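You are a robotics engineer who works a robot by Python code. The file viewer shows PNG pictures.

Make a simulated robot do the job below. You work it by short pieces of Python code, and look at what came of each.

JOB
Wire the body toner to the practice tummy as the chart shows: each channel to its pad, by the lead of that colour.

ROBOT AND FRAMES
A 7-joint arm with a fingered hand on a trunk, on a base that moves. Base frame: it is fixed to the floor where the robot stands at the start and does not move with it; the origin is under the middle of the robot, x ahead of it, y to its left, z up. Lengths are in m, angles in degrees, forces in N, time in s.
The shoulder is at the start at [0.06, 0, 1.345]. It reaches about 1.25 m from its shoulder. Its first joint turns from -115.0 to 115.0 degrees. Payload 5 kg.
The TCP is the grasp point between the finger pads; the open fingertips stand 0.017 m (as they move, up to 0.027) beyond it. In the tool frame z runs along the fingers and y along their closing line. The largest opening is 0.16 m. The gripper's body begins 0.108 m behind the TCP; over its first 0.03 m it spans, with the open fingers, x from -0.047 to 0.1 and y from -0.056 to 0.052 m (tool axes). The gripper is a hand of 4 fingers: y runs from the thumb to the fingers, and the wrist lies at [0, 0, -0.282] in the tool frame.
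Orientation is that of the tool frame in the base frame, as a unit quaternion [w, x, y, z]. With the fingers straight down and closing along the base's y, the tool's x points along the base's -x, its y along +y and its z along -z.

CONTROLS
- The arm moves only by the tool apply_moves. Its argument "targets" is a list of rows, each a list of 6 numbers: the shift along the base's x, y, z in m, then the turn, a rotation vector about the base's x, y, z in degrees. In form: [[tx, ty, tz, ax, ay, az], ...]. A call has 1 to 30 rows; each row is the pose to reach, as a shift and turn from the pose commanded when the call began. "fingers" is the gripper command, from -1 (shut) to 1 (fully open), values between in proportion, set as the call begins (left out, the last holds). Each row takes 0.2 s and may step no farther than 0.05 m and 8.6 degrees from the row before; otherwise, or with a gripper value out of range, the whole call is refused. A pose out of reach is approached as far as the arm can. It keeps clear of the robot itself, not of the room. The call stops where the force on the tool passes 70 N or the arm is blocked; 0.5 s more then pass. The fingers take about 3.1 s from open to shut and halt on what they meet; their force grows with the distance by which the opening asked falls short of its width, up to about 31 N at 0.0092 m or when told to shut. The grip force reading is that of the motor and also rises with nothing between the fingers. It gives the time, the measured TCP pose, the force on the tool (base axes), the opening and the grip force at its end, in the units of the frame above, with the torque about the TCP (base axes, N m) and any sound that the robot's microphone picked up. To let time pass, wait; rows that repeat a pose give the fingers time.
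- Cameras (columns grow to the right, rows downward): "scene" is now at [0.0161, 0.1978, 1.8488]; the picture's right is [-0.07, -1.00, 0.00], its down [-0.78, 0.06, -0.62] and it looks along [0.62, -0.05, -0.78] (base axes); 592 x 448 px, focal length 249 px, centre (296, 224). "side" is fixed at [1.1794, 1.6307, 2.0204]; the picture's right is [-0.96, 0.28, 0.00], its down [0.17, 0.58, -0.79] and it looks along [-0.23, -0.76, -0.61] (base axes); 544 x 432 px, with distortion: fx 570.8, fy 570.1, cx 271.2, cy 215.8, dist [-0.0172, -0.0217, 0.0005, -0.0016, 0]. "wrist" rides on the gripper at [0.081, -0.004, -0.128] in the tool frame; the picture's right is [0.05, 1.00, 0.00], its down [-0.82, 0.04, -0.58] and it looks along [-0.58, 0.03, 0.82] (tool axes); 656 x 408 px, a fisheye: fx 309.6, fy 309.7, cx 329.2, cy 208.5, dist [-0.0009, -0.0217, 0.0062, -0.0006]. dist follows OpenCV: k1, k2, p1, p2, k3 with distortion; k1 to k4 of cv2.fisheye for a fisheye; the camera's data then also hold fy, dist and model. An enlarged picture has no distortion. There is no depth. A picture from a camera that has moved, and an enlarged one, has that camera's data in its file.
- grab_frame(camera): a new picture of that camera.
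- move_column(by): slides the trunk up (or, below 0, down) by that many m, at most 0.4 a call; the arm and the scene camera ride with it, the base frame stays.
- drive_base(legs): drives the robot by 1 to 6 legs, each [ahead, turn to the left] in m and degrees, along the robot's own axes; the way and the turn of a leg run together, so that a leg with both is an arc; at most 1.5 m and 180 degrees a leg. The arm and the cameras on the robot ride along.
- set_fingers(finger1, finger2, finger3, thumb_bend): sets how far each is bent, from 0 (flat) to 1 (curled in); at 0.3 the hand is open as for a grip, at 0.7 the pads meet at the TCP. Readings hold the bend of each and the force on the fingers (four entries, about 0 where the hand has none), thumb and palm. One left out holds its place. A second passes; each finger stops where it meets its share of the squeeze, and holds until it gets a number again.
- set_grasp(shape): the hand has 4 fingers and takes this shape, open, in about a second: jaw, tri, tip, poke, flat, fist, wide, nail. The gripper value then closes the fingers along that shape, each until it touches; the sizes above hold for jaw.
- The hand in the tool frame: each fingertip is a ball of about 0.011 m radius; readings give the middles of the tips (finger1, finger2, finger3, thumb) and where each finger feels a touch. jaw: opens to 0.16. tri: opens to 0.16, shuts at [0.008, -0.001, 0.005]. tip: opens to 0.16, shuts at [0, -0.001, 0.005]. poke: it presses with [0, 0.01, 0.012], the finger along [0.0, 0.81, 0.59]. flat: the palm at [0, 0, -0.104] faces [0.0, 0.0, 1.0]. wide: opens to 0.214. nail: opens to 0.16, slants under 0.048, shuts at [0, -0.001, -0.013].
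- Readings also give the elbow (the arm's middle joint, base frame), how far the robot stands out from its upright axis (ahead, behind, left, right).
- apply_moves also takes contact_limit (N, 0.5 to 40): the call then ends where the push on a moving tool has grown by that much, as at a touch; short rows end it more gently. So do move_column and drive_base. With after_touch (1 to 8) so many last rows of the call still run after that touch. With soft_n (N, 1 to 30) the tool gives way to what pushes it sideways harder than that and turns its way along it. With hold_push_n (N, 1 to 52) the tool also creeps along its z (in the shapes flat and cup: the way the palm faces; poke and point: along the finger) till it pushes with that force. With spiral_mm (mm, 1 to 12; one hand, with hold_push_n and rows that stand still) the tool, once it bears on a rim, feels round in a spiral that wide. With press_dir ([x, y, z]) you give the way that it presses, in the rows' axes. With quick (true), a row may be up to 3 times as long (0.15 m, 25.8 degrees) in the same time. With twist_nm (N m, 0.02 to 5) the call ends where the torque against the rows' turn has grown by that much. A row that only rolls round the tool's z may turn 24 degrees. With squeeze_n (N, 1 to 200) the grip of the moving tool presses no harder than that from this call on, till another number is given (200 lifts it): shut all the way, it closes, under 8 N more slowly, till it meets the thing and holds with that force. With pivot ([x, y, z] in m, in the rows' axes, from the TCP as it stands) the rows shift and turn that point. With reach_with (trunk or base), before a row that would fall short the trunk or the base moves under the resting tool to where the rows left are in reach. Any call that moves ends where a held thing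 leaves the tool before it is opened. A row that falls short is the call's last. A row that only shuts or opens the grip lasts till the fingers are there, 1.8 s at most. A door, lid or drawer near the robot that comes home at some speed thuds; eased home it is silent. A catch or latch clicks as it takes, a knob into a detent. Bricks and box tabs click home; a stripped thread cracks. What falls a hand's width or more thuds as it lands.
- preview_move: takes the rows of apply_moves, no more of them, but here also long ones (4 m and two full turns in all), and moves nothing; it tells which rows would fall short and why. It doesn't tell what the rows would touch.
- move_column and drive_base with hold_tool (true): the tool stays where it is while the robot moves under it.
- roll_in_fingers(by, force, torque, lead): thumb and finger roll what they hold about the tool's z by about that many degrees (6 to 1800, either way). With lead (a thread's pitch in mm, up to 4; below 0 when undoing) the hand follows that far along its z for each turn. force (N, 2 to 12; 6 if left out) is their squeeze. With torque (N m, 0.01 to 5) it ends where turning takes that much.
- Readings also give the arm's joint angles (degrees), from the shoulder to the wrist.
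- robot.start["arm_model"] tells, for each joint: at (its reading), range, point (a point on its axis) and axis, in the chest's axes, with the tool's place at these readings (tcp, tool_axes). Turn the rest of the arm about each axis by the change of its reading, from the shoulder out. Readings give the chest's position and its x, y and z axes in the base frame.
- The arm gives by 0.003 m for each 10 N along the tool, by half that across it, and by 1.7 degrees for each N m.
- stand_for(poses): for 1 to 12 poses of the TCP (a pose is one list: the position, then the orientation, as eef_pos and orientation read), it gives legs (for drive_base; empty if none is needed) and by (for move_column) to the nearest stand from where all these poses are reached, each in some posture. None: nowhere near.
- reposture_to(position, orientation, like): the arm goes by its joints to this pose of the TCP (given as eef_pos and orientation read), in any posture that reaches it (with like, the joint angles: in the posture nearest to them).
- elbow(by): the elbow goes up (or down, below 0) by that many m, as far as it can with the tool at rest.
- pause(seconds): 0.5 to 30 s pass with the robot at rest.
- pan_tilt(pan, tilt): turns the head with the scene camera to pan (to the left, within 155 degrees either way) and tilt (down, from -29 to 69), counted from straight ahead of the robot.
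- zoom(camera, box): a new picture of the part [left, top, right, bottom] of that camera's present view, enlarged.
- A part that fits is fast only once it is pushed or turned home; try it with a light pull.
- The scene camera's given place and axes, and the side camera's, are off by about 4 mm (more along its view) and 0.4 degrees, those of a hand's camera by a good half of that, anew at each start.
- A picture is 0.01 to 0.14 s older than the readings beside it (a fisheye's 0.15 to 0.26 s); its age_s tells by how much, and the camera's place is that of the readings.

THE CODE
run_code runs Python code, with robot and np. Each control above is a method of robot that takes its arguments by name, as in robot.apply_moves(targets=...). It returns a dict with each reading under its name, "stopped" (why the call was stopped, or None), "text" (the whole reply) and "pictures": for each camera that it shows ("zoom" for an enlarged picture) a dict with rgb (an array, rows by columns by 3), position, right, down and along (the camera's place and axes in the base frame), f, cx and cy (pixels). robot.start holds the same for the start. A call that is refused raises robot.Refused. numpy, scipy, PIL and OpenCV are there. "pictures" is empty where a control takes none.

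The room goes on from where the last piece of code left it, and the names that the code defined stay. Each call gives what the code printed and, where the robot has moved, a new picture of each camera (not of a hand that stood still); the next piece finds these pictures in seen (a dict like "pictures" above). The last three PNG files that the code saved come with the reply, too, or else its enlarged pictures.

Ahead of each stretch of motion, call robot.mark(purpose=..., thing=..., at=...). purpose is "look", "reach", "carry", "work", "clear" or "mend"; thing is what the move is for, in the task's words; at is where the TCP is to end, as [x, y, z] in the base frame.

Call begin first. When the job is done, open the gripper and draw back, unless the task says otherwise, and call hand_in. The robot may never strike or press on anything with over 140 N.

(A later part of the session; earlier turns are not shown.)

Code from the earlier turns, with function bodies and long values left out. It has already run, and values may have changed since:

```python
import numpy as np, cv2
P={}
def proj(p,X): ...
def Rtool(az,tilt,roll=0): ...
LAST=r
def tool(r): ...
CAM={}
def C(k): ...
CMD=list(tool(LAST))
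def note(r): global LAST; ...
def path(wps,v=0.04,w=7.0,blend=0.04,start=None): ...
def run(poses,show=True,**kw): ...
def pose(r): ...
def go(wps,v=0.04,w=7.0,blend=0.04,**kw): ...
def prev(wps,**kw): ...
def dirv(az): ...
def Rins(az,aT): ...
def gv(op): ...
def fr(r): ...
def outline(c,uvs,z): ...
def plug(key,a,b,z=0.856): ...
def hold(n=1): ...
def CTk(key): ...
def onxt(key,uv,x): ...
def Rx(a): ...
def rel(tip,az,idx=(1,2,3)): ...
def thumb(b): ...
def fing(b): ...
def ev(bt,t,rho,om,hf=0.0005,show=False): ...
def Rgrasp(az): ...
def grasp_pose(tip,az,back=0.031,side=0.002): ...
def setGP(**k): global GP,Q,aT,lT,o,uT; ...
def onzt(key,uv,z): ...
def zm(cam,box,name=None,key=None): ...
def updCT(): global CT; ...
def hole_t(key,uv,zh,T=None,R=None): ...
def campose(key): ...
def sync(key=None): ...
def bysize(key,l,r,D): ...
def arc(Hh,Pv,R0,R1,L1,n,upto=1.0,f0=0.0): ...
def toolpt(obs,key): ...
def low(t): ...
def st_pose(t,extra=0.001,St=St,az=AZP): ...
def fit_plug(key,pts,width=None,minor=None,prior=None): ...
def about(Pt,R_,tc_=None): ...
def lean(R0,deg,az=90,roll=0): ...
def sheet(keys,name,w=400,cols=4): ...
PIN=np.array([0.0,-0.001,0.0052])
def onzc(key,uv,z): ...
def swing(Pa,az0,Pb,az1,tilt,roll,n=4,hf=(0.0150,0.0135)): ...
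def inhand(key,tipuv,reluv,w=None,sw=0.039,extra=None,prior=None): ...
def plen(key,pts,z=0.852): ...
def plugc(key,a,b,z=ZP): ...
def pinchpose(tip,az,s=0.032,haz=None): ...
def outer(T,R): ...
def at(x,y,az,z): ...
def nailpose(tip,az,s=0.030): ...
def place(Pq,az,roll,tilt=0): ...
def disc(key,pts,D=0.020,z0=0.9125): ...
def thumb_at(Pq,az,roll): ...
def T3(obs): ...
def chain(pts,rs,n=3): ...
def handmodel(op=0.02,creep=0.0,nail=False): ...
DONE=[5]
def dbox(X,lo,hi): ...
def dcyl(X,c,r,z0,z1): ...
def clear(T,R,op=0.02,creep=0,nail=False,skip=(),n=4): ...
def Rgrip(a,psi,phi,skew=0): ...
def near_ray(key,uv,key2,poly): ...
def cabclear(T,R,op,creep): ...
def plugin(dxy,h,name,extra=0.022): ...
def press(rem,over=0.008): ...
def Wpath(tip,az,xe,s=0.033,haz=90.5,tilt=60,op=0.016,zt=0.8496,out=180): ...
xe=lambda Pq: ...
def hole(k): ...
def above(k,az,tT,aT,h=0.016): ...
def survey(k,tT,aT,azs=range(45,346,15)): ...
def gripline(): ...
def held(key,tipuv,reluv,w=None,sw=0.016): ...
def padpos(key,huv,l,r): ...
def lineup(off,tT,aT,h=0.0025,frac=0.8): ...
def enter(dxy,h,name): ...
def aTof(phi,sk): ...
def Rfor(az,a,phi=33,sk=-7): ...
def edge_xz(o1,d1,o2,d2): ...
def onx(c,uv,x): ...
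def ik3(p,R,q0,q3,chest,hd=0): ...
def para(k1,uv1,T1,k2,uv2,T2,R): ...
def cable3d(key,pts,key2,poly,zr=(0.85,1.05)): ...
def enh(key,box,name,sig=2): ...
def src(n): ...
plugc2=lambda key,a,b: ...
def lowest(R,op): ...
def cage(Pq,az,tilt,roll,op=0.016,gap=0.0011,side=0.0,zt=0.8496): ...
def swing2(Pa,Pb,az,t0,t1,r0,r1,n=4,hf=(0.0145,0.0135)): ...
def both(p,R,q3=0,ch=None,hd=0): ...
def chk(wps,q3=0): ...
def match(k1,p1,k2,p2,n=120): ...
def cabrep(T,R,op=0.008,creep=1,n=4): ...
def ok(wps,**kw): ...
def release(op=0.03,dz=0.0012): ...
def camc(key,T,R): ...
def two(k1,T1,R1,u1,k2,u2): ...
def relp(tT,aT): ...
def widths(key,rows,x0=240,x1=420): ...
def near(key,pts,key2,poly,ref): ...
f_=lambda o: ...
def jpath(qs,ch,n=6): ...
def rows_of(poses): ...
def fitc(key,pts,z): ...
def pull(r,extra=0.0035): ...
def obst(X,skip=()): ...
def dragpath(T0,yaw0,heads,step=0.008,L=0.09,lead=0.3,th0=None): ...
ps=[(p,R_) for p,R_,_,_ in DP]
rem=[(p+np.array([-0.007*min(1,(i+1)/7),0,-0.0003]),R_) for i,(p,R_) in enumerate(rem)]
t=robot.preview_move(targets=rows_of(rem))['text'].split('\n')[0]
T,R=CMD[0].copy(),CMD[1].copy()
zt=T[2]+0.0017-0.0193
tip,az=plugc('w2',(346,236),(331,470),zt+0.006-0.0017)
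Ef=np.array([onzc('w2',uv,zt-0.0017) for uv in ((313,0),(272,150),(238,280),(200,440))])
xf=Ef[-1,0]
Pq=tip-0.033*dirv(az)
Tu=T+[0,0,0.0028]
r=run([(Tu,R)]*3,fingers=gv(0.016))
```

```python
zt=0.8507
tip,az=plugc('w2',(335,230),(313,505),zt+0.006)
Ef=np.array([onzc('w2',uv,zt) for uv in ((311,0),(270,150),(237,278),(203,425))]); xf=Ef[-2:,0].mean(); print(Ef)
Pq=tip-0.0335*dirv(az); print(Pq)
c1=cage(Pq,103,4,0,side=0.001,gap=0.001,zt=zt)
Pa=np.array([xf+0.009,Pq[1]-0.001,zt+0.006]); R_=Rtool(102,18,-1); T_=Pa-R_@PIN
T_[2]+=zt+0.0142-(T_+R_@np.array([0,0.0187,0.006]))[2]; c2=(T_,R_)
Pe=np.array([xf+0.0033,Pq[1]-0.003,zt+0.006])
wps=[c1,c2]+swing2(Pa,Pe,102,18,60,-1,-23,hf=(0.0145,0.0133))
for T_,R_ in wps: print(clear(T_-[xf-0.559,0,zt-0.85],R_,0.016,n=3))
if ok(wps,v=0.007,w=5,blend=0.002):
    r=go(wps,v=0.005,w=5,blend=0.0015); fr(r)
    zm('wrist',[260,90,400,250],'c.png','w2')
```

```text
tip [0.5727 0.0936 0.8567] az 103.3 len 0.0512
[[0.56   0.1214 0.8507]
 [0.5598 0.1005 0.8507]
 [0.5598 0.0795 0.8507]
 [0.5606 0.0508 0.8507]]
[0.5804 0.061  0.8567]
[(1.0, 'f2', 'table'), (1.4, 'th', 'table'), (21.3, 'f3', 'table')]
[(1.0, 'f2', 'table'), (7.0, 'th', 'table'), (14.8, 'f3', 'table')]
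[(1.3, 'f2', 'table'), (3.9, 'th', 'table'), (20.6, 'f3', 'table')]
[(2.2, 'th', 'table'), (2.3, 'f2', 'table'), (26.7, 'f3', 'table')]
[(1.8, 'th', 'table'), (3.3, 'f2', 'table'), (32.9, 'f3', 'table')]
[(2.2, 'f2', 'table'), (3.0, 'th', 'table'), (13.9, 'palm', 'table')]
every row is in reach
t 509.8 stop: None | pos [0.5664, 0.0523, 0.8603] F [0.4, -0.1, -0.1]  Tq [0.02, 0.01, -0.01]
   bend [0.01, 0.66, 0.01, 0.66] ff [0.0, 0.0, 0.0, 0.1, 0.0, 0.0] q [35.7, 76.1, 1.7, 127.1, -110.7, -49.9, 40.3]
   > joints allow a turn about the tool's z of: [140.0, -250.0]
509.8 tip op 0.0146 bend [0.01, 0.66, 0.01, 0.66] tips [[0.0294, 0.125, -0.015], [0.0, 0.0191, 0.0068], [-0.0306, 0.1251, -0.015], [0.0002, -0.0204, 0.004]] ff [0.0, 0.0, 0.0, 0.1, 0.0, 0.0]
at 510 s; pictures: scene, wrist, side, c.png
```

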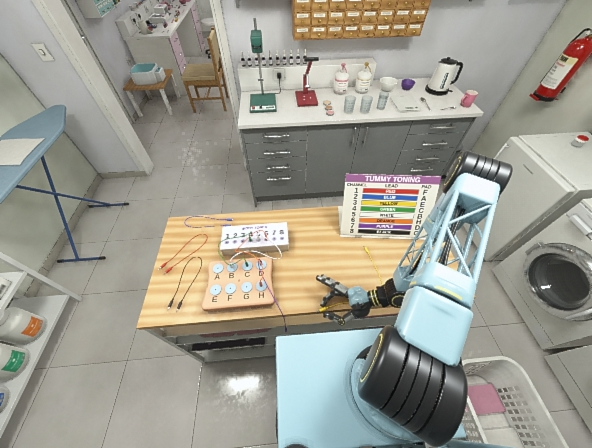

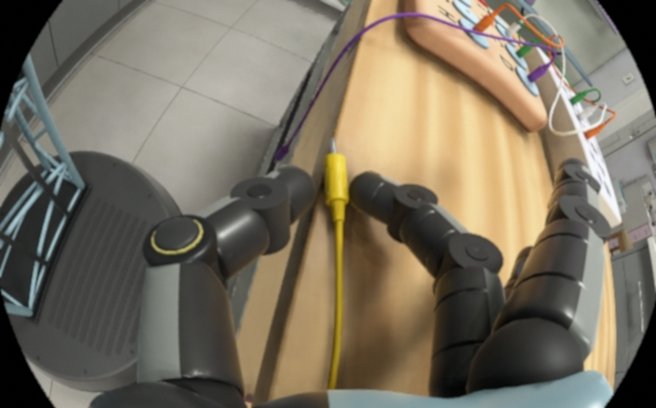

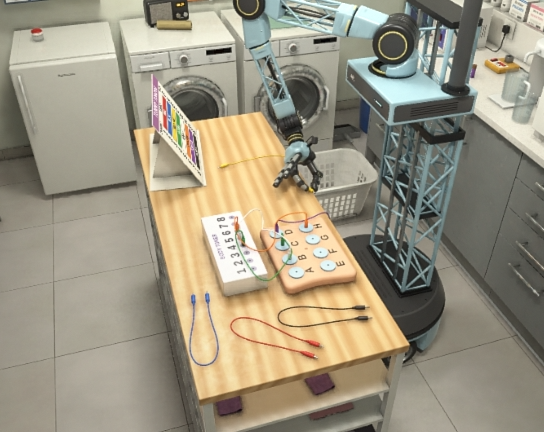

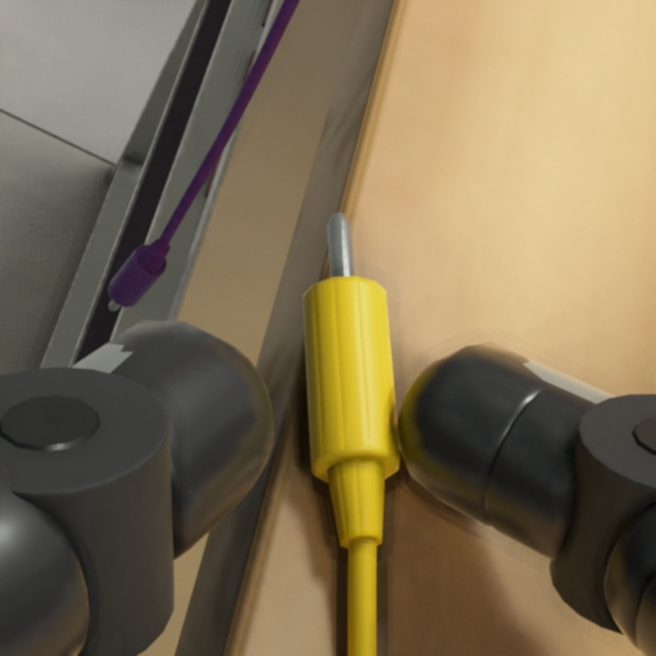

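```python
widths('w2',(305,330,380,430),290,410)
tT,aT=inhand('w2',(339,213),(361,541),w=88,sw=0.034)
T,R=CMD[0].copy(),CMD[1].copy()
tip,az=plugc('w2',(339,213),(361,541),zt+0.006); relp(R.T@(tip-T),R.T@dirv(az)); print(tip-0.033*dirv(az))
P['wpur']=P['w2']; CAM['wpur']='wrist'
zm('scene',[265,300,315,345],'a.png','sc')
```

```text
305 [304.7 311.3 318.5 330.8 339.4 353.4 361.3 367.2 386.7] [10.  9. 12.  8.  6.  9.  7.  5. 18.]
330 [305.9 312.5 320.  331.7 340.5 354.5 363.1 368.9 388.9] [ 9. 11. 12.  7.  6. 10.  8.  5. 19.]
380 [294.4 305.8 315.4 323.  358.  393.3] [ 9. 26. 11. 11. 11. 34.]
430 [296.9 308.4 318.1 324.6 361.7 388.8 397.6] [ 8. 25. 10.  9. 10. 30. 11.]
tip [0.0155 0.0001 0.0371] phi 34.4 skew -4.8 res [0. 0. 0. 0. 0.]
s 34.9  off: y 4.0, toward the camera side -5.2 mm
tip [0.5576 0.0911 0.8567] az 106.9 len 0.0499
phi 31.9 skew -4.5 s 33.4 y 3.7 n -1.4
[0.5672 0.0595 0.8567]
at 510 s; pictures: a.png
```

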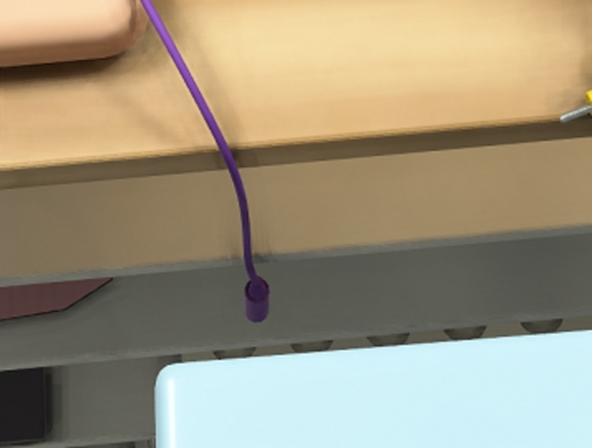

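```python
PURP=T3([('wpur',(158,251)),('sc',(257,282))]); T3([('wpur',(148,262)),('sc',(257,290))])
R2=Rtool(102,60,-24); T2=T+R@PIN-R2@PIN+[-0.0007,0,-0.0013]
robot.mark(purpose='reach',thing='yellow lead plug',at=[float(x) for x in T2])
r=run([(T2,R2)]*5,fingers=-1,squeeze_n=20); fr(r)
zm('wrist',[260,90,400,250],'c.png','w2')
```

```text
[0.5589 0.2192 0.6648] [0.0007 0.0007]
[0.5578 0.2195 0.6565] [0.0005 0.0005]
t 511.3 stop: None | pos [0.5646, 0.0526, 0.8591] F [-1.9, -0.3, 0.3] [-0.82, 0.16, 0.38] Tq [0.04, -0.01, -0.01]
   bend [0.16, 0.69, 0.16, 0.68] ff [0.1, 18.1, 0.0, 0.0, 18.0, 0.0] q [36.4, 76.7, 1.8, 127.0, -110.7, -50.1, 38.8]
   > touch: [-, [0.0, 0.0064, 0.0058], -, [-0.001, -0.0052, 0.004]]
   > joints allow a turn about the tool's z of: [140.0, -250.0]
511.3 tip op 0.0082 bend [0.16, 0.69, 0.16, 0.68] tips [[0.0298, 0.1086, -0.0025], [0.0002, 0.0123, 0.005], [-0.0301, 0.108, -0.0025], [-0.0005, -0.0151, 0.0041]] ff [0.1, 18.1, 0.0, 0.0, 18.0, 0.0]
at 511 s; pictures: scene, wrist, side, c.png
```

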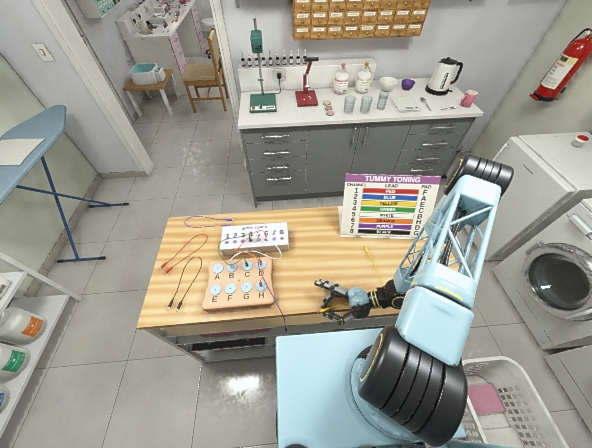

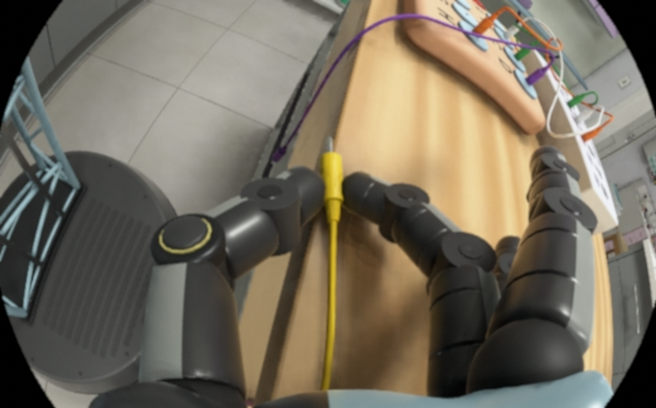

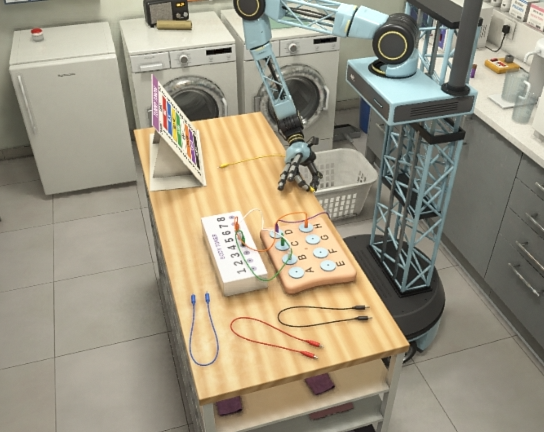

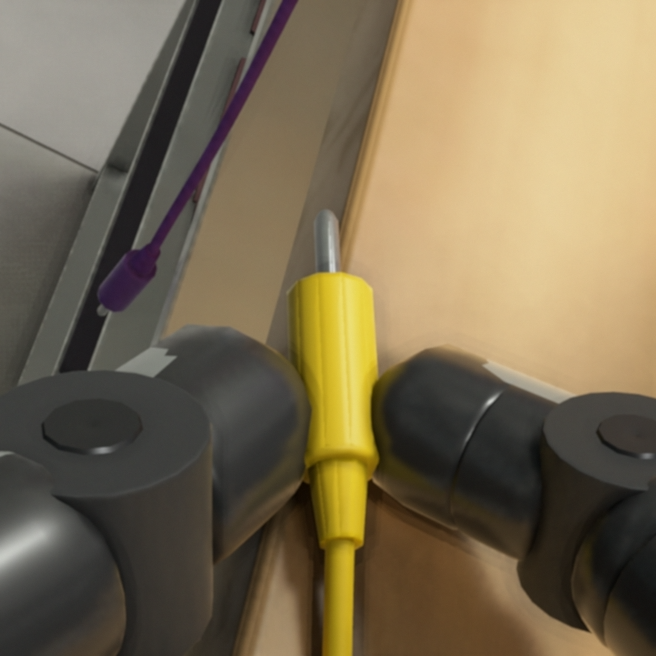

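```python
tT,aT=held('w2',(326,209),(340,546),w=84,sw=0.018)
T,R=CMD[0].copy(),CMD[1].copy()
aI=aTof(35,-4)
for az in (90,105,120,135): print(az,clear(*above('E',az,tT,aI,-0.0155),0.008,1,n=3),cabrep(*above('E',az,tT,aI,-0.0155),n=2))
hv=above('E',120,tT,aI,0.013)
up=[(T+[-0.001,0,0.022],R),(np.array([0.635,0.06,0.96]),Rtool(104,4,0)),(np.array([0.645,0.07,1.12]),Rins(106,aTof(2,0))),(np.array([0.63,0.10,1.38]),Rins(112,aTof(10,0)))]
rest=[(np.array([0.50,0.44,1.38]),Rins(120,aTof(25,-3))),(np.array([0.495,0.45,1.12]),Rins(120,aI)),(hv[0]+[-0.05,-0.01,0.02],hv[1]),hv]
chk(up+rest); ok(up+rest)
```

```text
tip [ 0.0175 -0.0019  0.0333] phi 34.1 skew -3.7 s 33.7 res [0.8 2.4] G [-0.0007  0.0006  0.0051]
90 [(-0.5, 'f1', 'pads'), (0.2, 'f1', 'tummy'), (3.4, 'th', 'pads')] [(22, 'f3', 'g'), (28, 'f3', 'w')]
105 [(1.2, 'f1', 'tummy'), (3.4, 'th', 'pads'), (5.6, 'f2', 'pads')] [(42, 'f3', 'g'), (53, 'f3', 'w')]
120 [(3.4, 'th', 'pads'), (5.6, 'f2', 'pads'), (8.4, 'th', 'tummy')] [(65, 'f3', 'g'), (77, 'f3', 'w')]
135 [(3.4, 'th', 'pads'), (5.6, 'f2', 'pads'), (8.4, 'th', 'tummy')] [(88, 'f3', 'g'), (95, 'f2', 'g')]
[0.56 0.05 0.88] [[34, 74, 0, 129, 70, 52, -142], [34, 74, 0, 129, -110, -52, 38]]
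[0.64 0.06 0.96] [[-6, 41, 0, 143, -53, -5, 45], [-6, 41, 0, 143, 127, 5, -135]]
[0.64 0.07 1.12] [[-12, 17, 0, 143, -6, 20, 2], [-12, 17, 0, 143, 174, -20, -178]]
[0.63 0.1  1.38] [[-23, -10, 0, 131, -12, 60, 7], [-23, -10, 0, 131, 168, -60, -173]]
[0.5  0.44 1.38] [[-74, 11, 0, 110, -21, 75, 51], [-73, 11, 0, 110, 159, -75, -129]]
[0.5  0.45 1.12] [[-78, 36, 0, 115, -32, 58, 70], [-78, 36, 0, 115, 148, -58, -110]]
[0.62 0.49 0.97] [[-68, 56, 0, 101, -40, 51, 70], [-68, 56, 0, 101, 140, -51, -110]]
[0.67 0.5  0.95] [[-65, 59, 0, 95, -41, 51, 67], [-65, 59, 0, 95, 139, -51, -113]]
every row is in reach
at 511 s; pictures: scene, wrist, side
```

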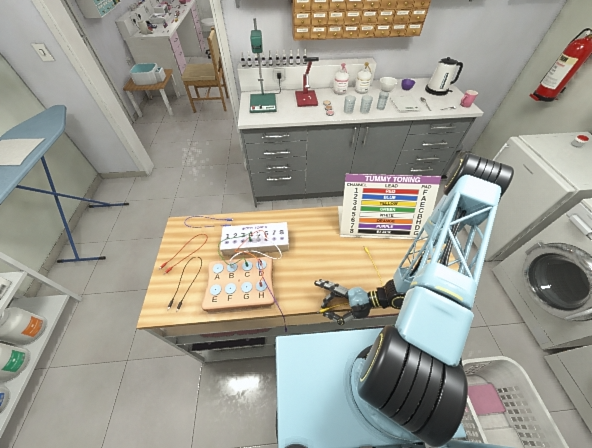

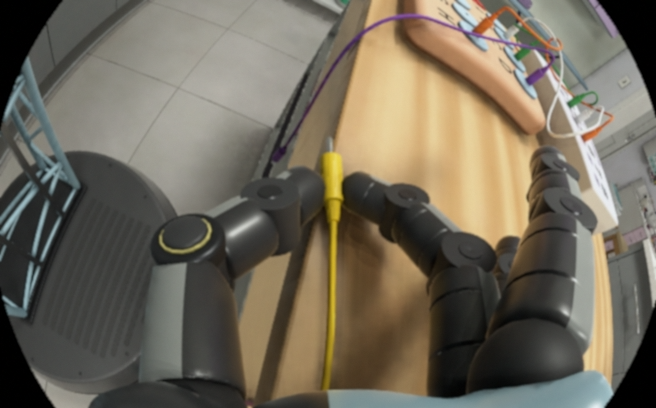

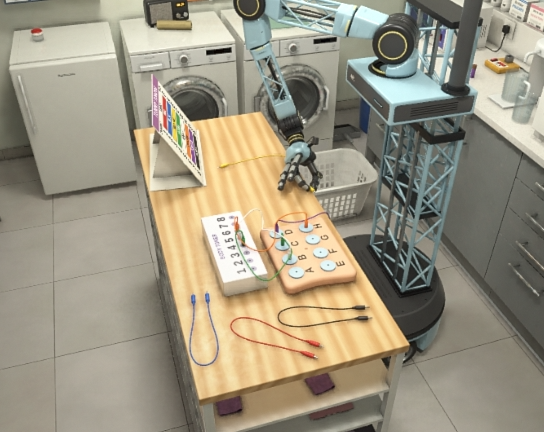

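```python
up[-1]=(np.array([0.615,0.10,1.38]),up[-1][1])
if ok(up+rest):
    robot.mark(purpose='carry',thing='yellow lead to pad E',at=[float(x) for x in hv[0]])
    r=go(up+rest,v=0.033,w=6.5,blend=0.025,squeeze_n=22); fr(r)
    zm('wrist',[270,80,390,240],'c.png','w2')
    zm('side',[312,252,342,278],'b.png','dz')
    zm('scene',[170,240,320,370],'a.png','sc')
```

```text
every row is in reach
t 522.8 stop: None | pos [0.6658, 0.4963, 0.9482] F [1.1, 0.0, -0.6]  Tq [0.01, 0.01, -0.02]
   bend [0.27, 0.69, 0.27, 0.68] ff [0.0, 19.3, 0.0, 0.0, 19.7, 0.0] q [-40.3, 65.8, 34.4, 94.9, -70.1, 72.0, 82.2]
   > touch: [-, [-0.0008, 0.0068, 0.0055], -, [-0.0007, -0.0045, 0.004]]
   > joints allow a turn about the tool's z of: [160.0, -250.0]
522.8 tip op 0.0079 bend [0.27, 0.69, 0.27, 0.68] tips [[0.0299, 0.0941, 0.0049], [-0.0001, 0.0137, 0.0057], [-0.0298, 0.0948, 0.0045], [0.0005, -0.0142, 0.0029]] ff [0.0, 19.3, 0.0, 0.0, 19.7, 0.0]
at 524 s; pictures: scene, wrist, side, c.png, b.png, a.png
```

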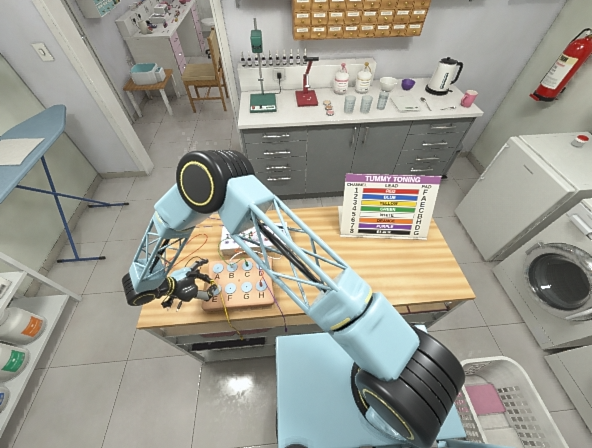

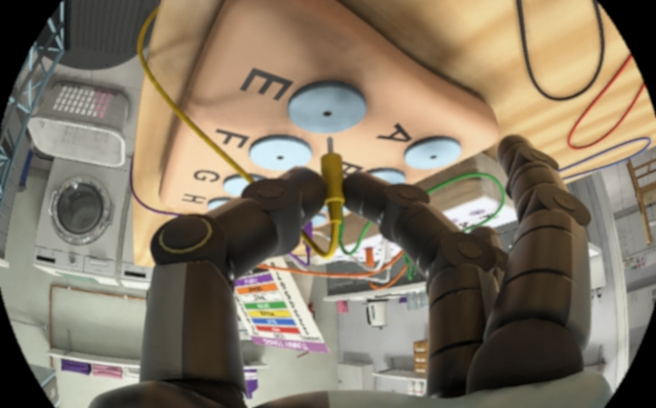

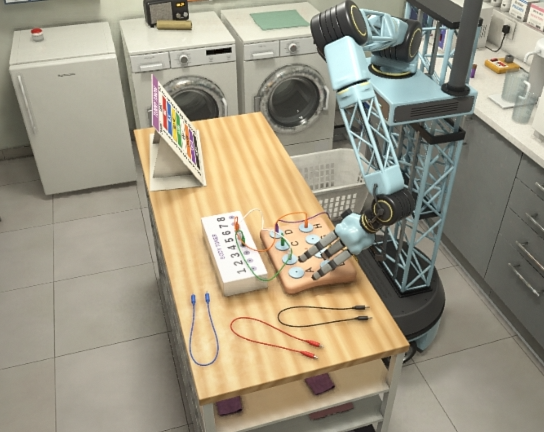

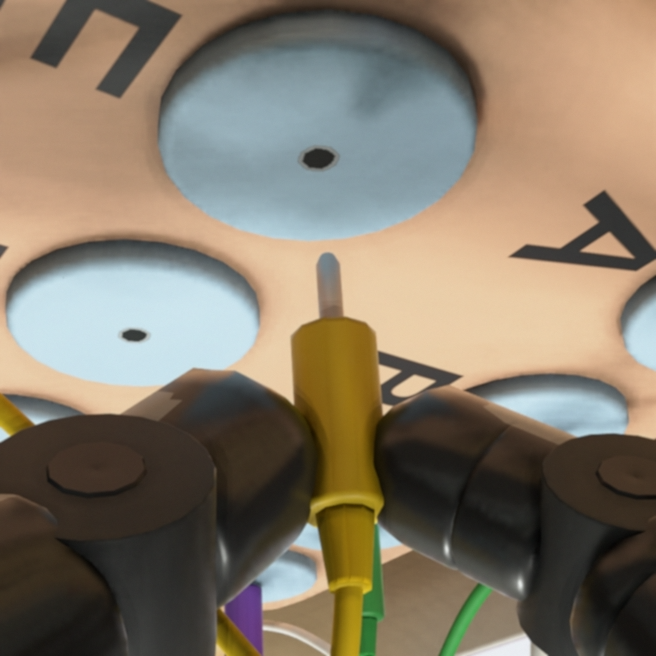

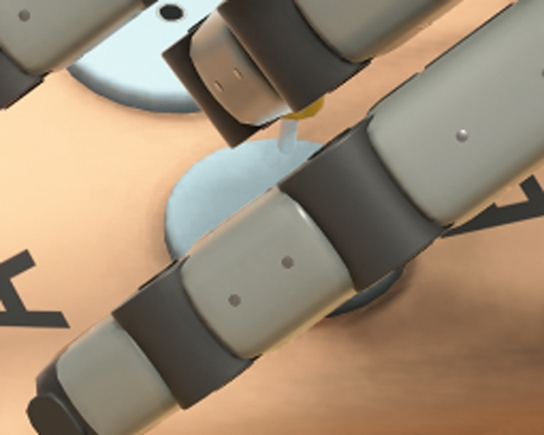

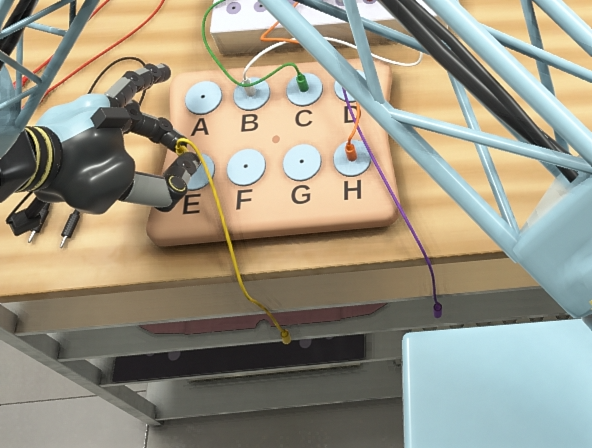

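```python
tT,aT=held('w2',(328,252),(350,588),w=85,sw=0.018)
T,R=CMD; tw=T+R@tT
Hh=padpos('w2',(318,158),(159,135),(477,135)); print('off',(tw-Hh)*1e3,Hh,'axis',R@aT)
a=T3([('w2',(328,252)),('dz',(287,152))]); uvE=proj(C('dz'),hole('E')-[0.0003,0.0005,0.0003])[0]; b=T3([('w2',(318,158)),('dz',uvE)]); print((a-b)*1e3)
pts=[(172,178),(220,220),(310,240),(400,225),(455,188),(475,150)]
for z in (0.8955,0.8965,0.8975):
    cc=fitc('w2',pts,z); print(z,cc,(tw-onzc('w2',(318,158),z))*1e3)
```

```text
tip [ 0.0176 -0.0016  0.0331] phi 34.4 skew -4.9 s 33.9 res [0.4 1.2] G [-0.0012  0.0011  0.005 ]
off [ 1.302  -0.384  15.1923] [0.6676 0.4946 0.8945] axis [-0.0072 -0.017  -0.9998]
[0.6699 0.4945 0.9114] [0.0008 0.0008]
[0.6687 0.4948 0.8964] [0.0008 0.0008]
[ 1.1961 -0.307  15.0554]
0.8955 [0.6663 0.497  0.0223] [ 2.1225 -1.4927 14.1528]
0.8965 [0.6656 0.4981 0.0221] [ 2.9118 -2.5593 13.1528]
0.8975 [0.6648 0.4992 0.0219] [ 3.7011 -3.6259 12.1528]
at 524 s; pictures: none, as the robot has not moved
```

```python
r=lineup([0.00125,-0.0004,0.0151],tT,aT,h=0.003,frac=0.8)
zm('wrist',[295,100,360,165],'c.png','w3')
enh('w3',(230,170,430,420),'b.png',1.5)
```

```text
t 526.2 stop: None | pos [0.6661, 0.496, 0.9348] F [-0.6, -0.2, 0.4]  Tq [0.03, -0.02, -0.01]
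   bend [0.27, 0.69, 0.27, 0.68] ff [0.0, 20.3, 0.1, 0.0, 20.4, 0.1] q [-40.8, 66.5, 33.6, 95.2, -71.3, 70.5, 84.1]
   > touch: [-, [0.0, 0.0062, 0.004], -, [-0.0001, -0.0052, 0.004]]
   > joints allow a turn about the tool's z of: [160.0, -260.0]
at 527 s; pictures: scene, wrist, side, c.png, b.png
```

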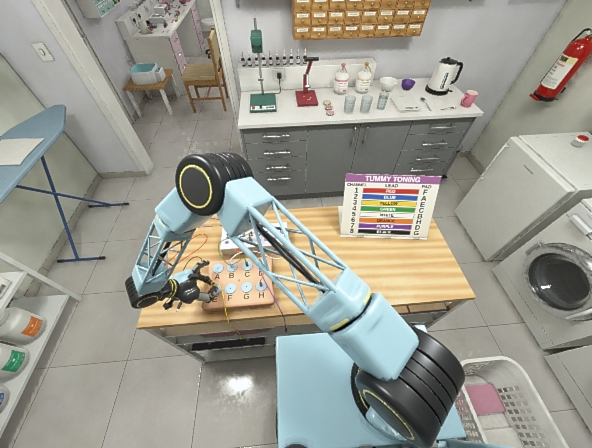

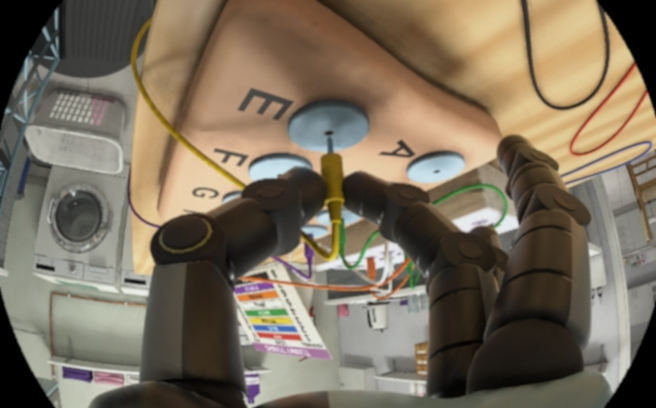

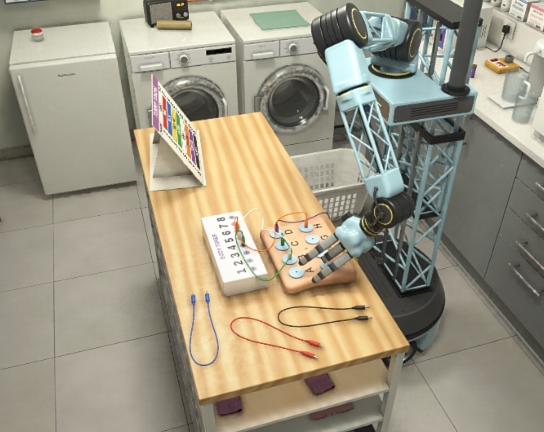

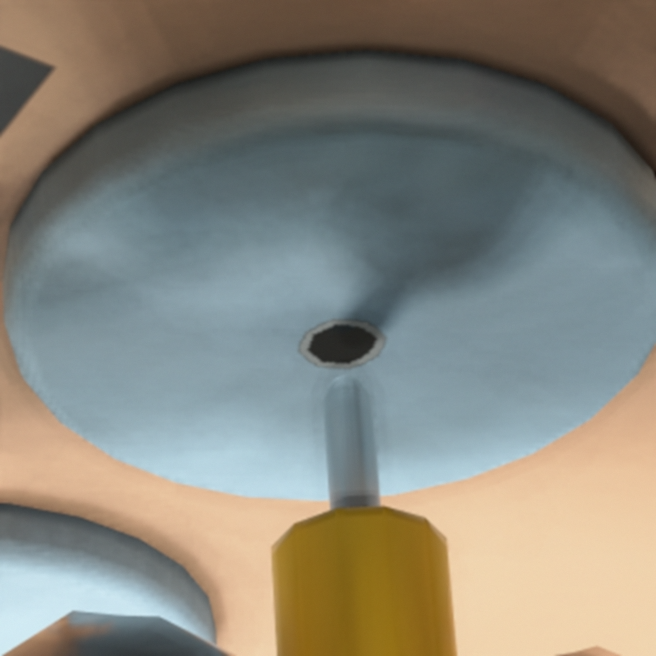

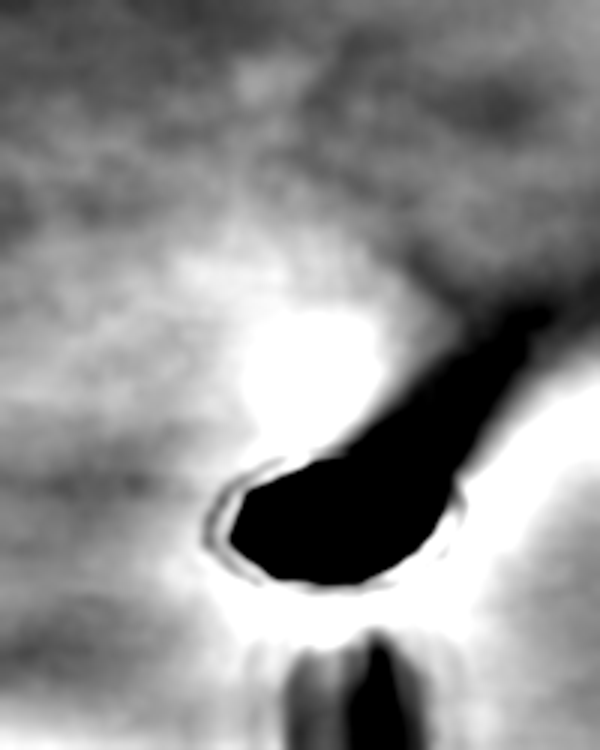

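```python
def seat(dxy,h,name):
    r,dep=enter(dxy,h,name)
    if not r['stopped'] and abs(r['wrist_force'][2])<2:
        r=press(0.010,0.0078)
        if 'snap' in r['text']:
            robot.mark(purpose='work',thing=name.replace(' into ',' in ')+': light pull',at=[float(x) for x in CMD[0]+[0,0,0.008]])
            r=pull(r)
    return r
r=seat(-0.0002*dirv(30)[:2],0.003,'yellow plug into pad E')
zm('wrist',[270,80,390,240],'c.png','w2')
zm('scene',[215,310,265,355],'a.png','sy')
```

```text
t 528.5 stop: None | pos [0.6646, 0.497, 0.9287] F [-0.2, 0.6, 1.9]  Tq [0.03, 0.01, 0.03]
   bend [0.27, 0.69, 0.27, 0.68] ff [0.0, 21.4, 0.0, 0.0, 21.3, 0.1] q [-41.0, 67.0, 33.2, 95.0, -71.5, 70.1, 84.3]
   > touch: [-, [0.0005, 0.0077, 0.0051], -, [0.0001, -0.005, 0.0041]]
   > joints allow a turn about the tool's z of: [160.0, -260.0]
depth 4.0 mm [0.0, 21.4, 0.0, 0.0, 21.3, 0.1]
t 530.1 stop: None | pos [0.6653, 0.4975, 0.9173] F [-0.9, -4.7, 20.9]  Tq [-0.08, 0.0, -0.01]
   bend [0.27, 0.69, 0.27, 0.68] ff [0.0, 24.7, 0.0, 0.0, 27.6, 0.1] q [-41.1, 68.6, 33.3, 94.0, -72.5, 70.3, 85.0]
   > touch: [-, [-0.0005, 0.0068, 0.0051], -, [-0.0008, -0.0052, 0.0044]]
   > joints allow a turn about the tool's z of: [90.0, -260.0]
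   > heard: snap
530.1 tip op 0.0084 bend [0.27, 0.69, 0.27, 0.68] tips [[0.0299, 0.0941, 0.0049], [-0.0001, 0.0137, 0.0057], [-0.0298, 0.0948, 0.0045], [0.0005, -0.0142, 0.0029]] ff [0.0, 24.7, 0.0, 0.0, 27.6, 0.1]
pull [1.1, -0.6, -6.4] None []
at 531 s; pictures: scene, wrist, side, c.png, a.png
```

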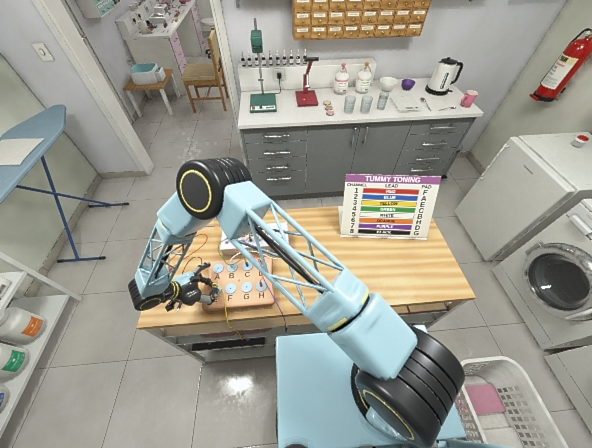

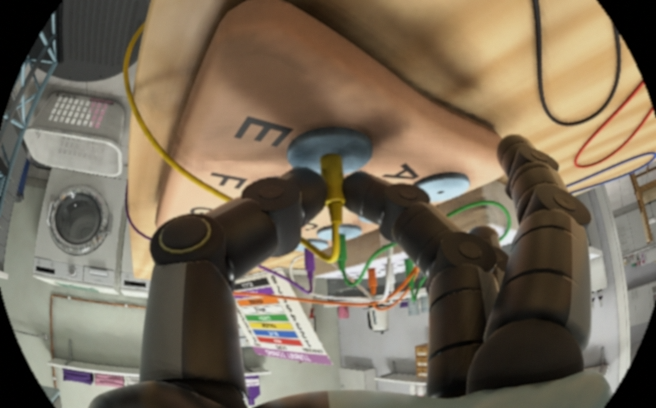

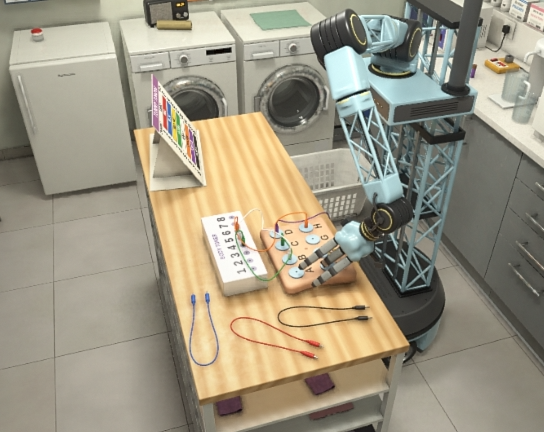

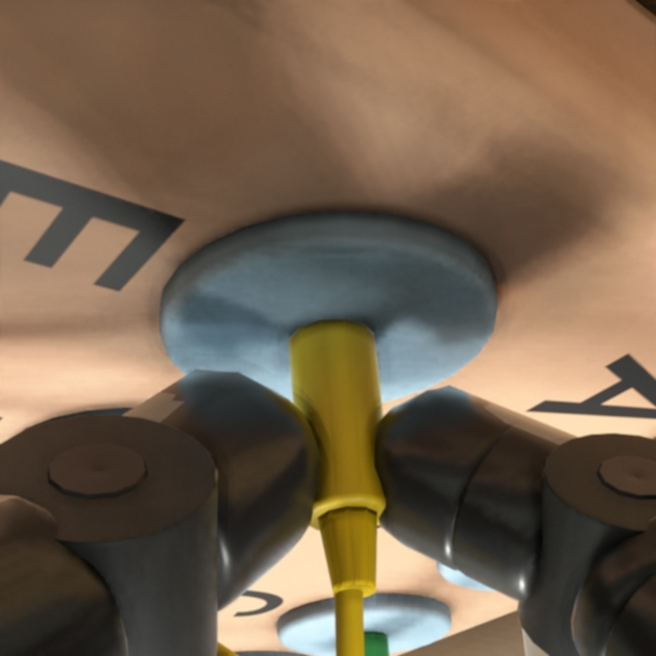

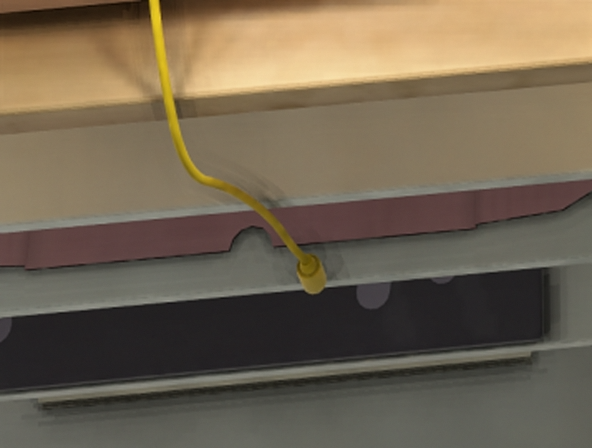

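```python
DONE.append('E')
for x in (0.56,0.55,0.54): print(onx(C('sy'),(307,260),x))
T,R=CMD[0].copy(),CMD[1].copy()
aG=aTof(33,-4); Rg=Rins(188,aG); Tg=onx(C('sy'),(307,260),0.552)-[0,0,0.014]; print(Tg)
pre=(Tg-0.05*Rg[:,2]+[-0.022,0,0],Rg)
wps=[(T-R[:,2]*0.05+[0,0,0.005],R),(np.array([0.53,0.54,1.0]),Rins(145,aG)),(np.array([0.465,0.48,0.84]),Rins(180,aG)),pre]
chk(wps,20); print(clear(Tg,Rg,0.03),min(clear(p,R_,0.03,n=1)[0] for p,R_ in path(wps)[4:]))
if ok(wps):
    robot.mark(purpose='clear',thing='yellow plug in pad E',at=[float(x) for x in wps[0][0]])
    r=release(dz=0.002)
    ps=path(wps,v=0.03,w=6,blend=0.025)
    r=run(ps[:4],show=False)
    robot.mark(purpose='reach',thing='free yellow plug',at=[float(x) for x in Tg])
    r=run(ps[4:])
    zm('wrist',[250,40,410,240],'c.png','w2')
    zm('scene',[215,310,265,355],'a.png','sc')
```

```text
[0.56   0.4364 0.5965]
[0.55   0.4292 0.6344]
[0.54   0.422  0.6723]
[0.552  0.4306 0.6128]
[0.65 0.52 0.97] [[-53, 60, 20, 94, -57, 63, 77], [-53, 60, 20, 94, 123, -63, -103]]
[0.53 0.54 1.  ] [[-63, 52, 20, 108, -65, 55, 75], [-63, 52, 20, 108, 115, -55, -105]]
[0.46 0.48 0.84] [[-65, 67, 20, 123, 66, -53, -83], [-65, 67, 20, 123, -114, 53, 97]]
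[0.5  0.42 0.65] [[-52, 91, 20, 113, 40, -64, -84], [-52, 91, 20, 113, -140, 64, 96]]
[(6.1, 'f3', 'shelf1'), (8.0, 'th', 'shelf1'), (24.0, 'f2', 'shelf1'), (39.4, 'palm', 'table')] (41.1, 'th', 'shelf1')
every row is in reach
t 537.3 stop: None | pos [0.506, 0.4216, 0.6537] F [0.1, 0.1, 0.3]  Tq [0.0, 0.0, -0.01]
   bend [0.02, 0.63, 0.02, 0.62] ff [0.0, 0.1, 0.1, 0.1, 0.0, 0.0] q [-53.7, 90.4, 18.3, 112.8, -139.6, 62.7, 97.9]
   > joints allow a turn about the tool's z of: [100.0, -140.0]
at 537 s; pictures: scene, wrist, side, c.png, a.png
```

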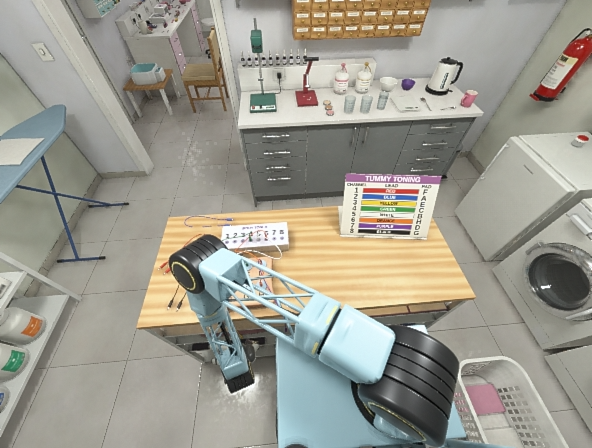

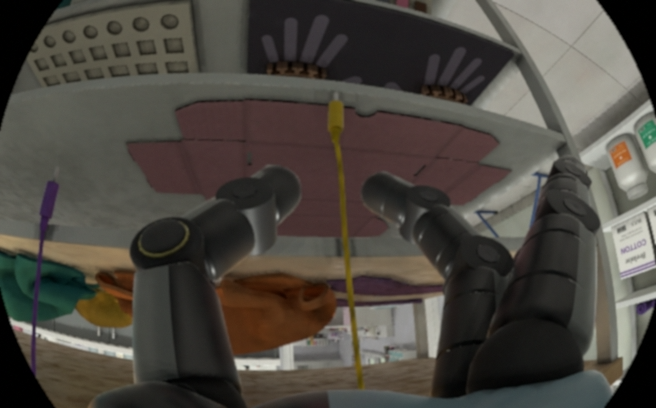

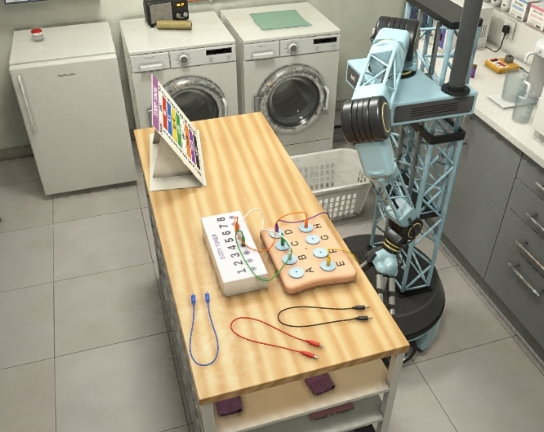

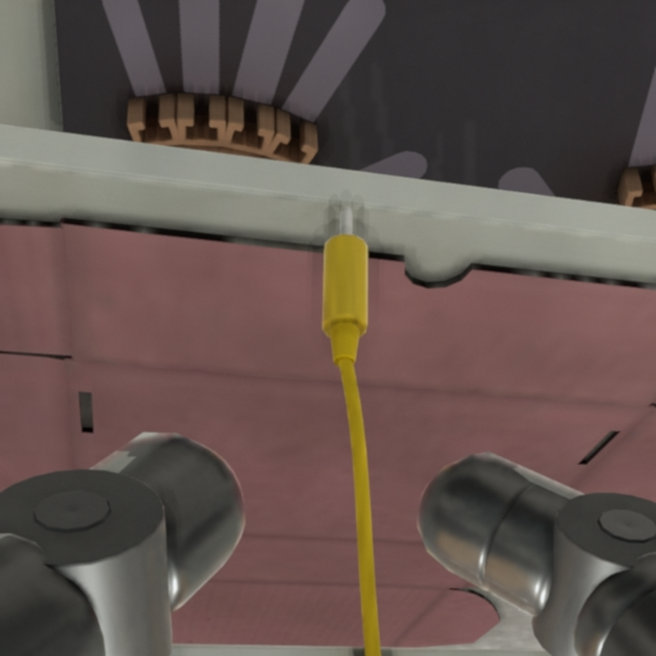

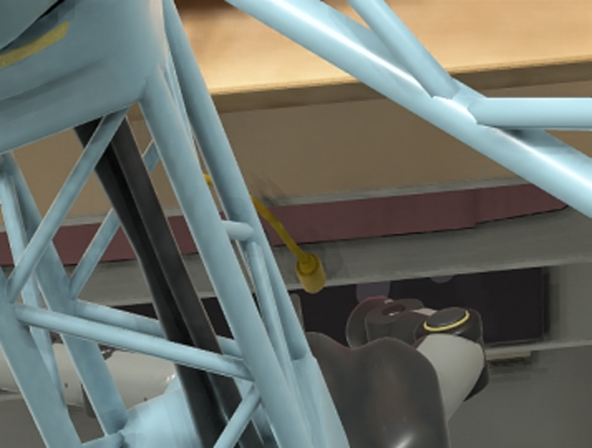

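```python
T,R=CMD; dm=tool(LAST)[0]-T; print(dm*1e3)
a=T3([('w2',(344,360)),('sc',(306,258))]); b=T3([('w2',(345,325)),('sc',(309,265))]); c=T3([('w2',(346.5,240)),('sc',(313,283))])
print((c-a)/np.linalg.norm(c-a),np.linalg.norm(c-a))
t_,a_=fit_plug('w2',{0:(347,207),0.040:(345,326),0.050:(344,360)},width=(0.027,44),minor=-0.62)
print('tip',T+R@t_,'axis',R@a_,'rear',T+R@(t_-0.04*a_))
P['wpre']=P['w2']; CAM['wpre']='wrist'; Tpre,Rpre=CMD[0].copy(),CMD[1].copy()
zm('wrist',[10,140,130,290],'b.png','wpur2')
```

```text
[ 2.23   -1.1513 -0.9224]
[0.5652 0.4411 0.5779] [0.0011 0.0011]
[0.5647 0.4417 0.567 ] [0.0013 0.0013]
[0.5635 0.4439 0.5392] [0.0007 0.0007]
[-0.0441  0.0709 -0.9965] 0.03880288856188322
tip [0.0179 0.004  0.1375] phi 34.7 skew -0.4 res [ 0.  -0.3 -0.1  0.7  0.1 -0.4 -0.3 -0.4]
tip [0.5602 0.4463 0.5301] axis [-0.0405  0.0567 -0.9976] rear [0.5619 0.444  0.57  ]
at 537 s; pictures: b.png
```

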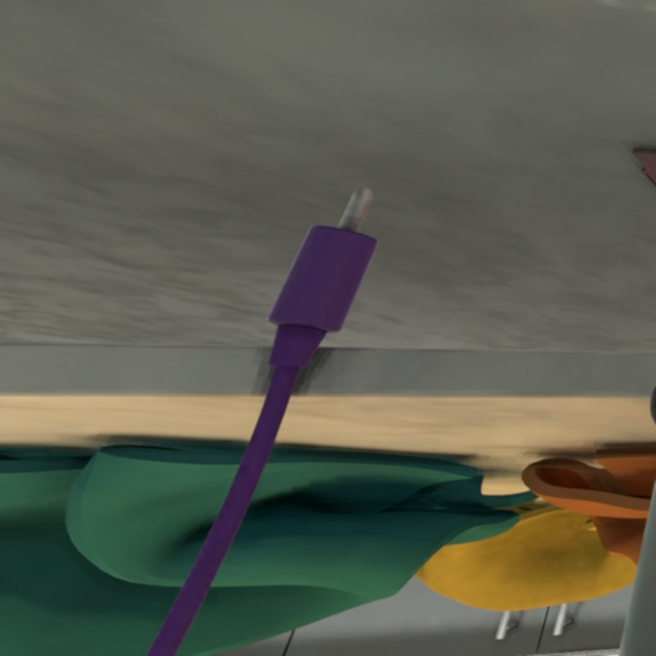

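```python
a=np.array([-0.04,0.06,-1.]); a/=np.linalg.norm(a)
Rg=Rfor(188,a,33,-5); Pg=np.array([0.5622,0.4435,0.569])+0.0065*a; Tg=Pg-Rg@PIN
print(clear(Tg,Rg,0.024),clear(Tg,Rg,0.008,1))
wps=[(Tg-0.03*Rg[:,2]+[-0.012,0,0],Rg),(Tg,Rg)]
if ok(wps):
    r=go(wps,v=0.016,blend=0.01,fingers=gv(0.024)); fr(r)
    zm('wrist',[260,90,400,250],'c.png','w2')
    widths('w2',(305,330,380,430),255,410)
```

```text
[(12.3, 'f3', 'shelf1'), (12.5, 'th', 'shelf2'), (12.8, 'palm', 'shelf1'), (20.1, 'f2', 'shelf2')] [(10.1, 'f3', 'shelf1'), (12.8, 'palm', 'shelf1'), (13.7, 'th', 'shelf2'), (18.8, 'f2', 'shelf2')]
every row is in reach
t 539.4 stop: None | pos [0.5617, 0.4428, 0.5671] F [0.1, 0.0, -0.2]  Tq [-0.03, -0.02, -0.01]
   bend [0.02, 0.64, 0.03, 0.64] ff [0.0, 0.1, 0.0, 0.0, 0.1, 0.1] q [-49.6, 98.3, 14.8, 99.8, -150.2, 55.7, 99.5]
   > joints allow a turn about the tool's z of: [70.0, -100.0]
539.4 tip op 0.024 bend [0.02, 0.64, 0.03, 0.64] tips [[0.0297, 0.1234, -0.013], [0.0001, 0.0222, 0.0068], [-0.0304, 0.1224, -0.0123], [-0.0001, -0.0236, 0.0042]] ff [0.0, 0.1, 0.0, 0.0, 0.1, 0.1]
305 [269.8 359.8] [20. 31.]
330 [270.7 362. ] [16. 33.]
380 [275.6 366.4] [10. 16.]
430 [278.1 296.3 370.4] [11.  3. 10.]
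at 539 s; pictures: scene, wrist, side, c.png
```

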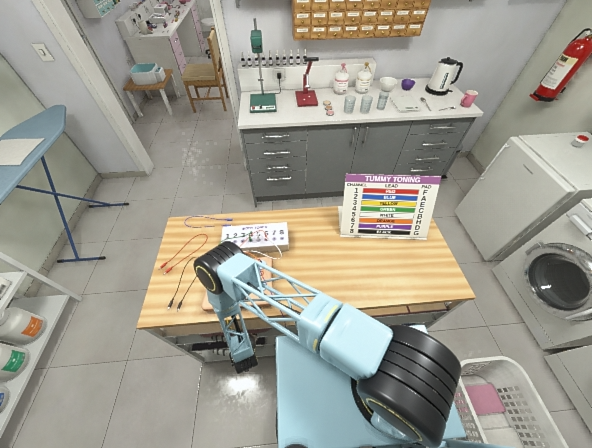

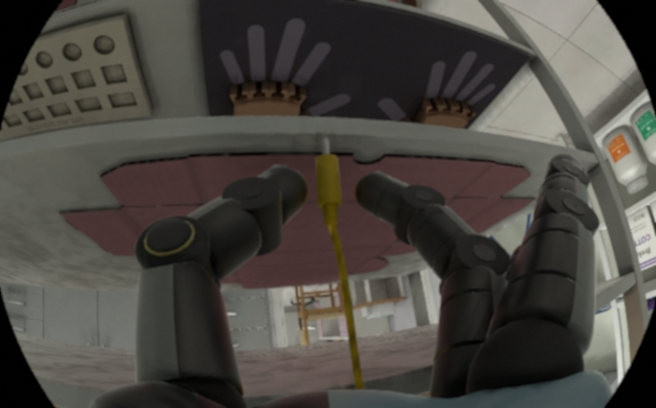

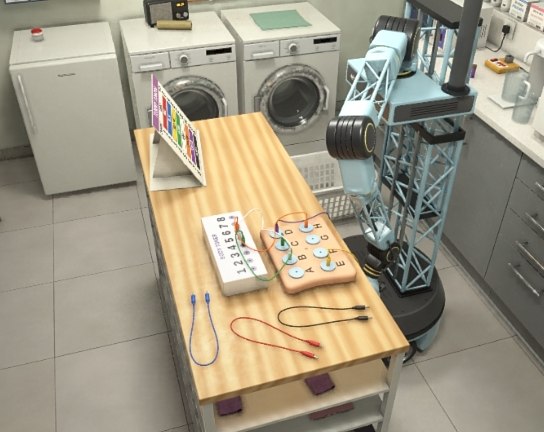

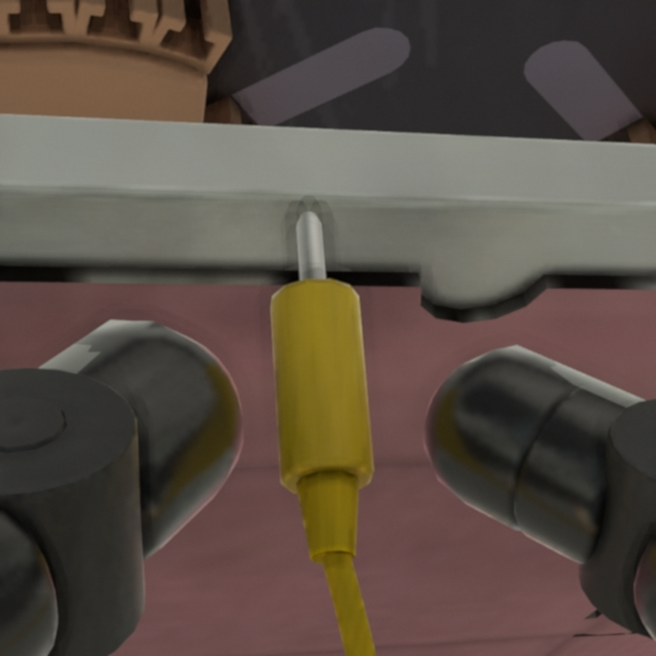

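```python
T,R=CMD[0].copy(),CMD[1].copy(); n=np.array([np.cos(np.radians(34)),0,-np.sin(np.radians(34))])
T2=T+R@n*0.0028+[0,0,0.0007]
r=run([(T2,R)]*5,fingers=-1,squeeze_n=22); fr(r); print(r['touch'])
zm('wrist',[260,90,400,250],'c.png','w2')
```

```text
t 540.9 stop: None | pos [0.5595, 0.4423, 0.5682] F [-0.8, -0.2, 0.6] [-0.05, 0.28, -0.06] Tq [-0.02, 0.01, 0.0]
   bend [0.11, 0.69, 0.09, 0.68] ff [0.1, 18.6, 0.0, 0.0, 18.5, 0.0] q [-49.6, 98.3, 14.9, 100.1, -150.2, 56.0, 99.6]
   > touch: [-, [0.0002, 0.0069, 0.0054], -, [0.0004, -0.0051, 0.0046]]
   > joints allow a turn about the tool's z of: [70.0, -100.0]
540.9 tip op 0.0088 bend [0.11, 0.69, 0.09, 0.68] tips [[0.0296, 0.1131, -0.0048], [-0.0002, 0.0138, 0.0046], [-0.0301, 0.1149, -0.0067], [-0.0004, -0.0145, 0.0034]] ff [0.1, 18.6, 0.0, 0.0, 18.5, 0.0]
[None, [0.0002, 0.0069, 0.0054], None, [0.0004, -0.0051, 0.0046]]
at 541 s; pictures: scene, wrist, side, c.png
```

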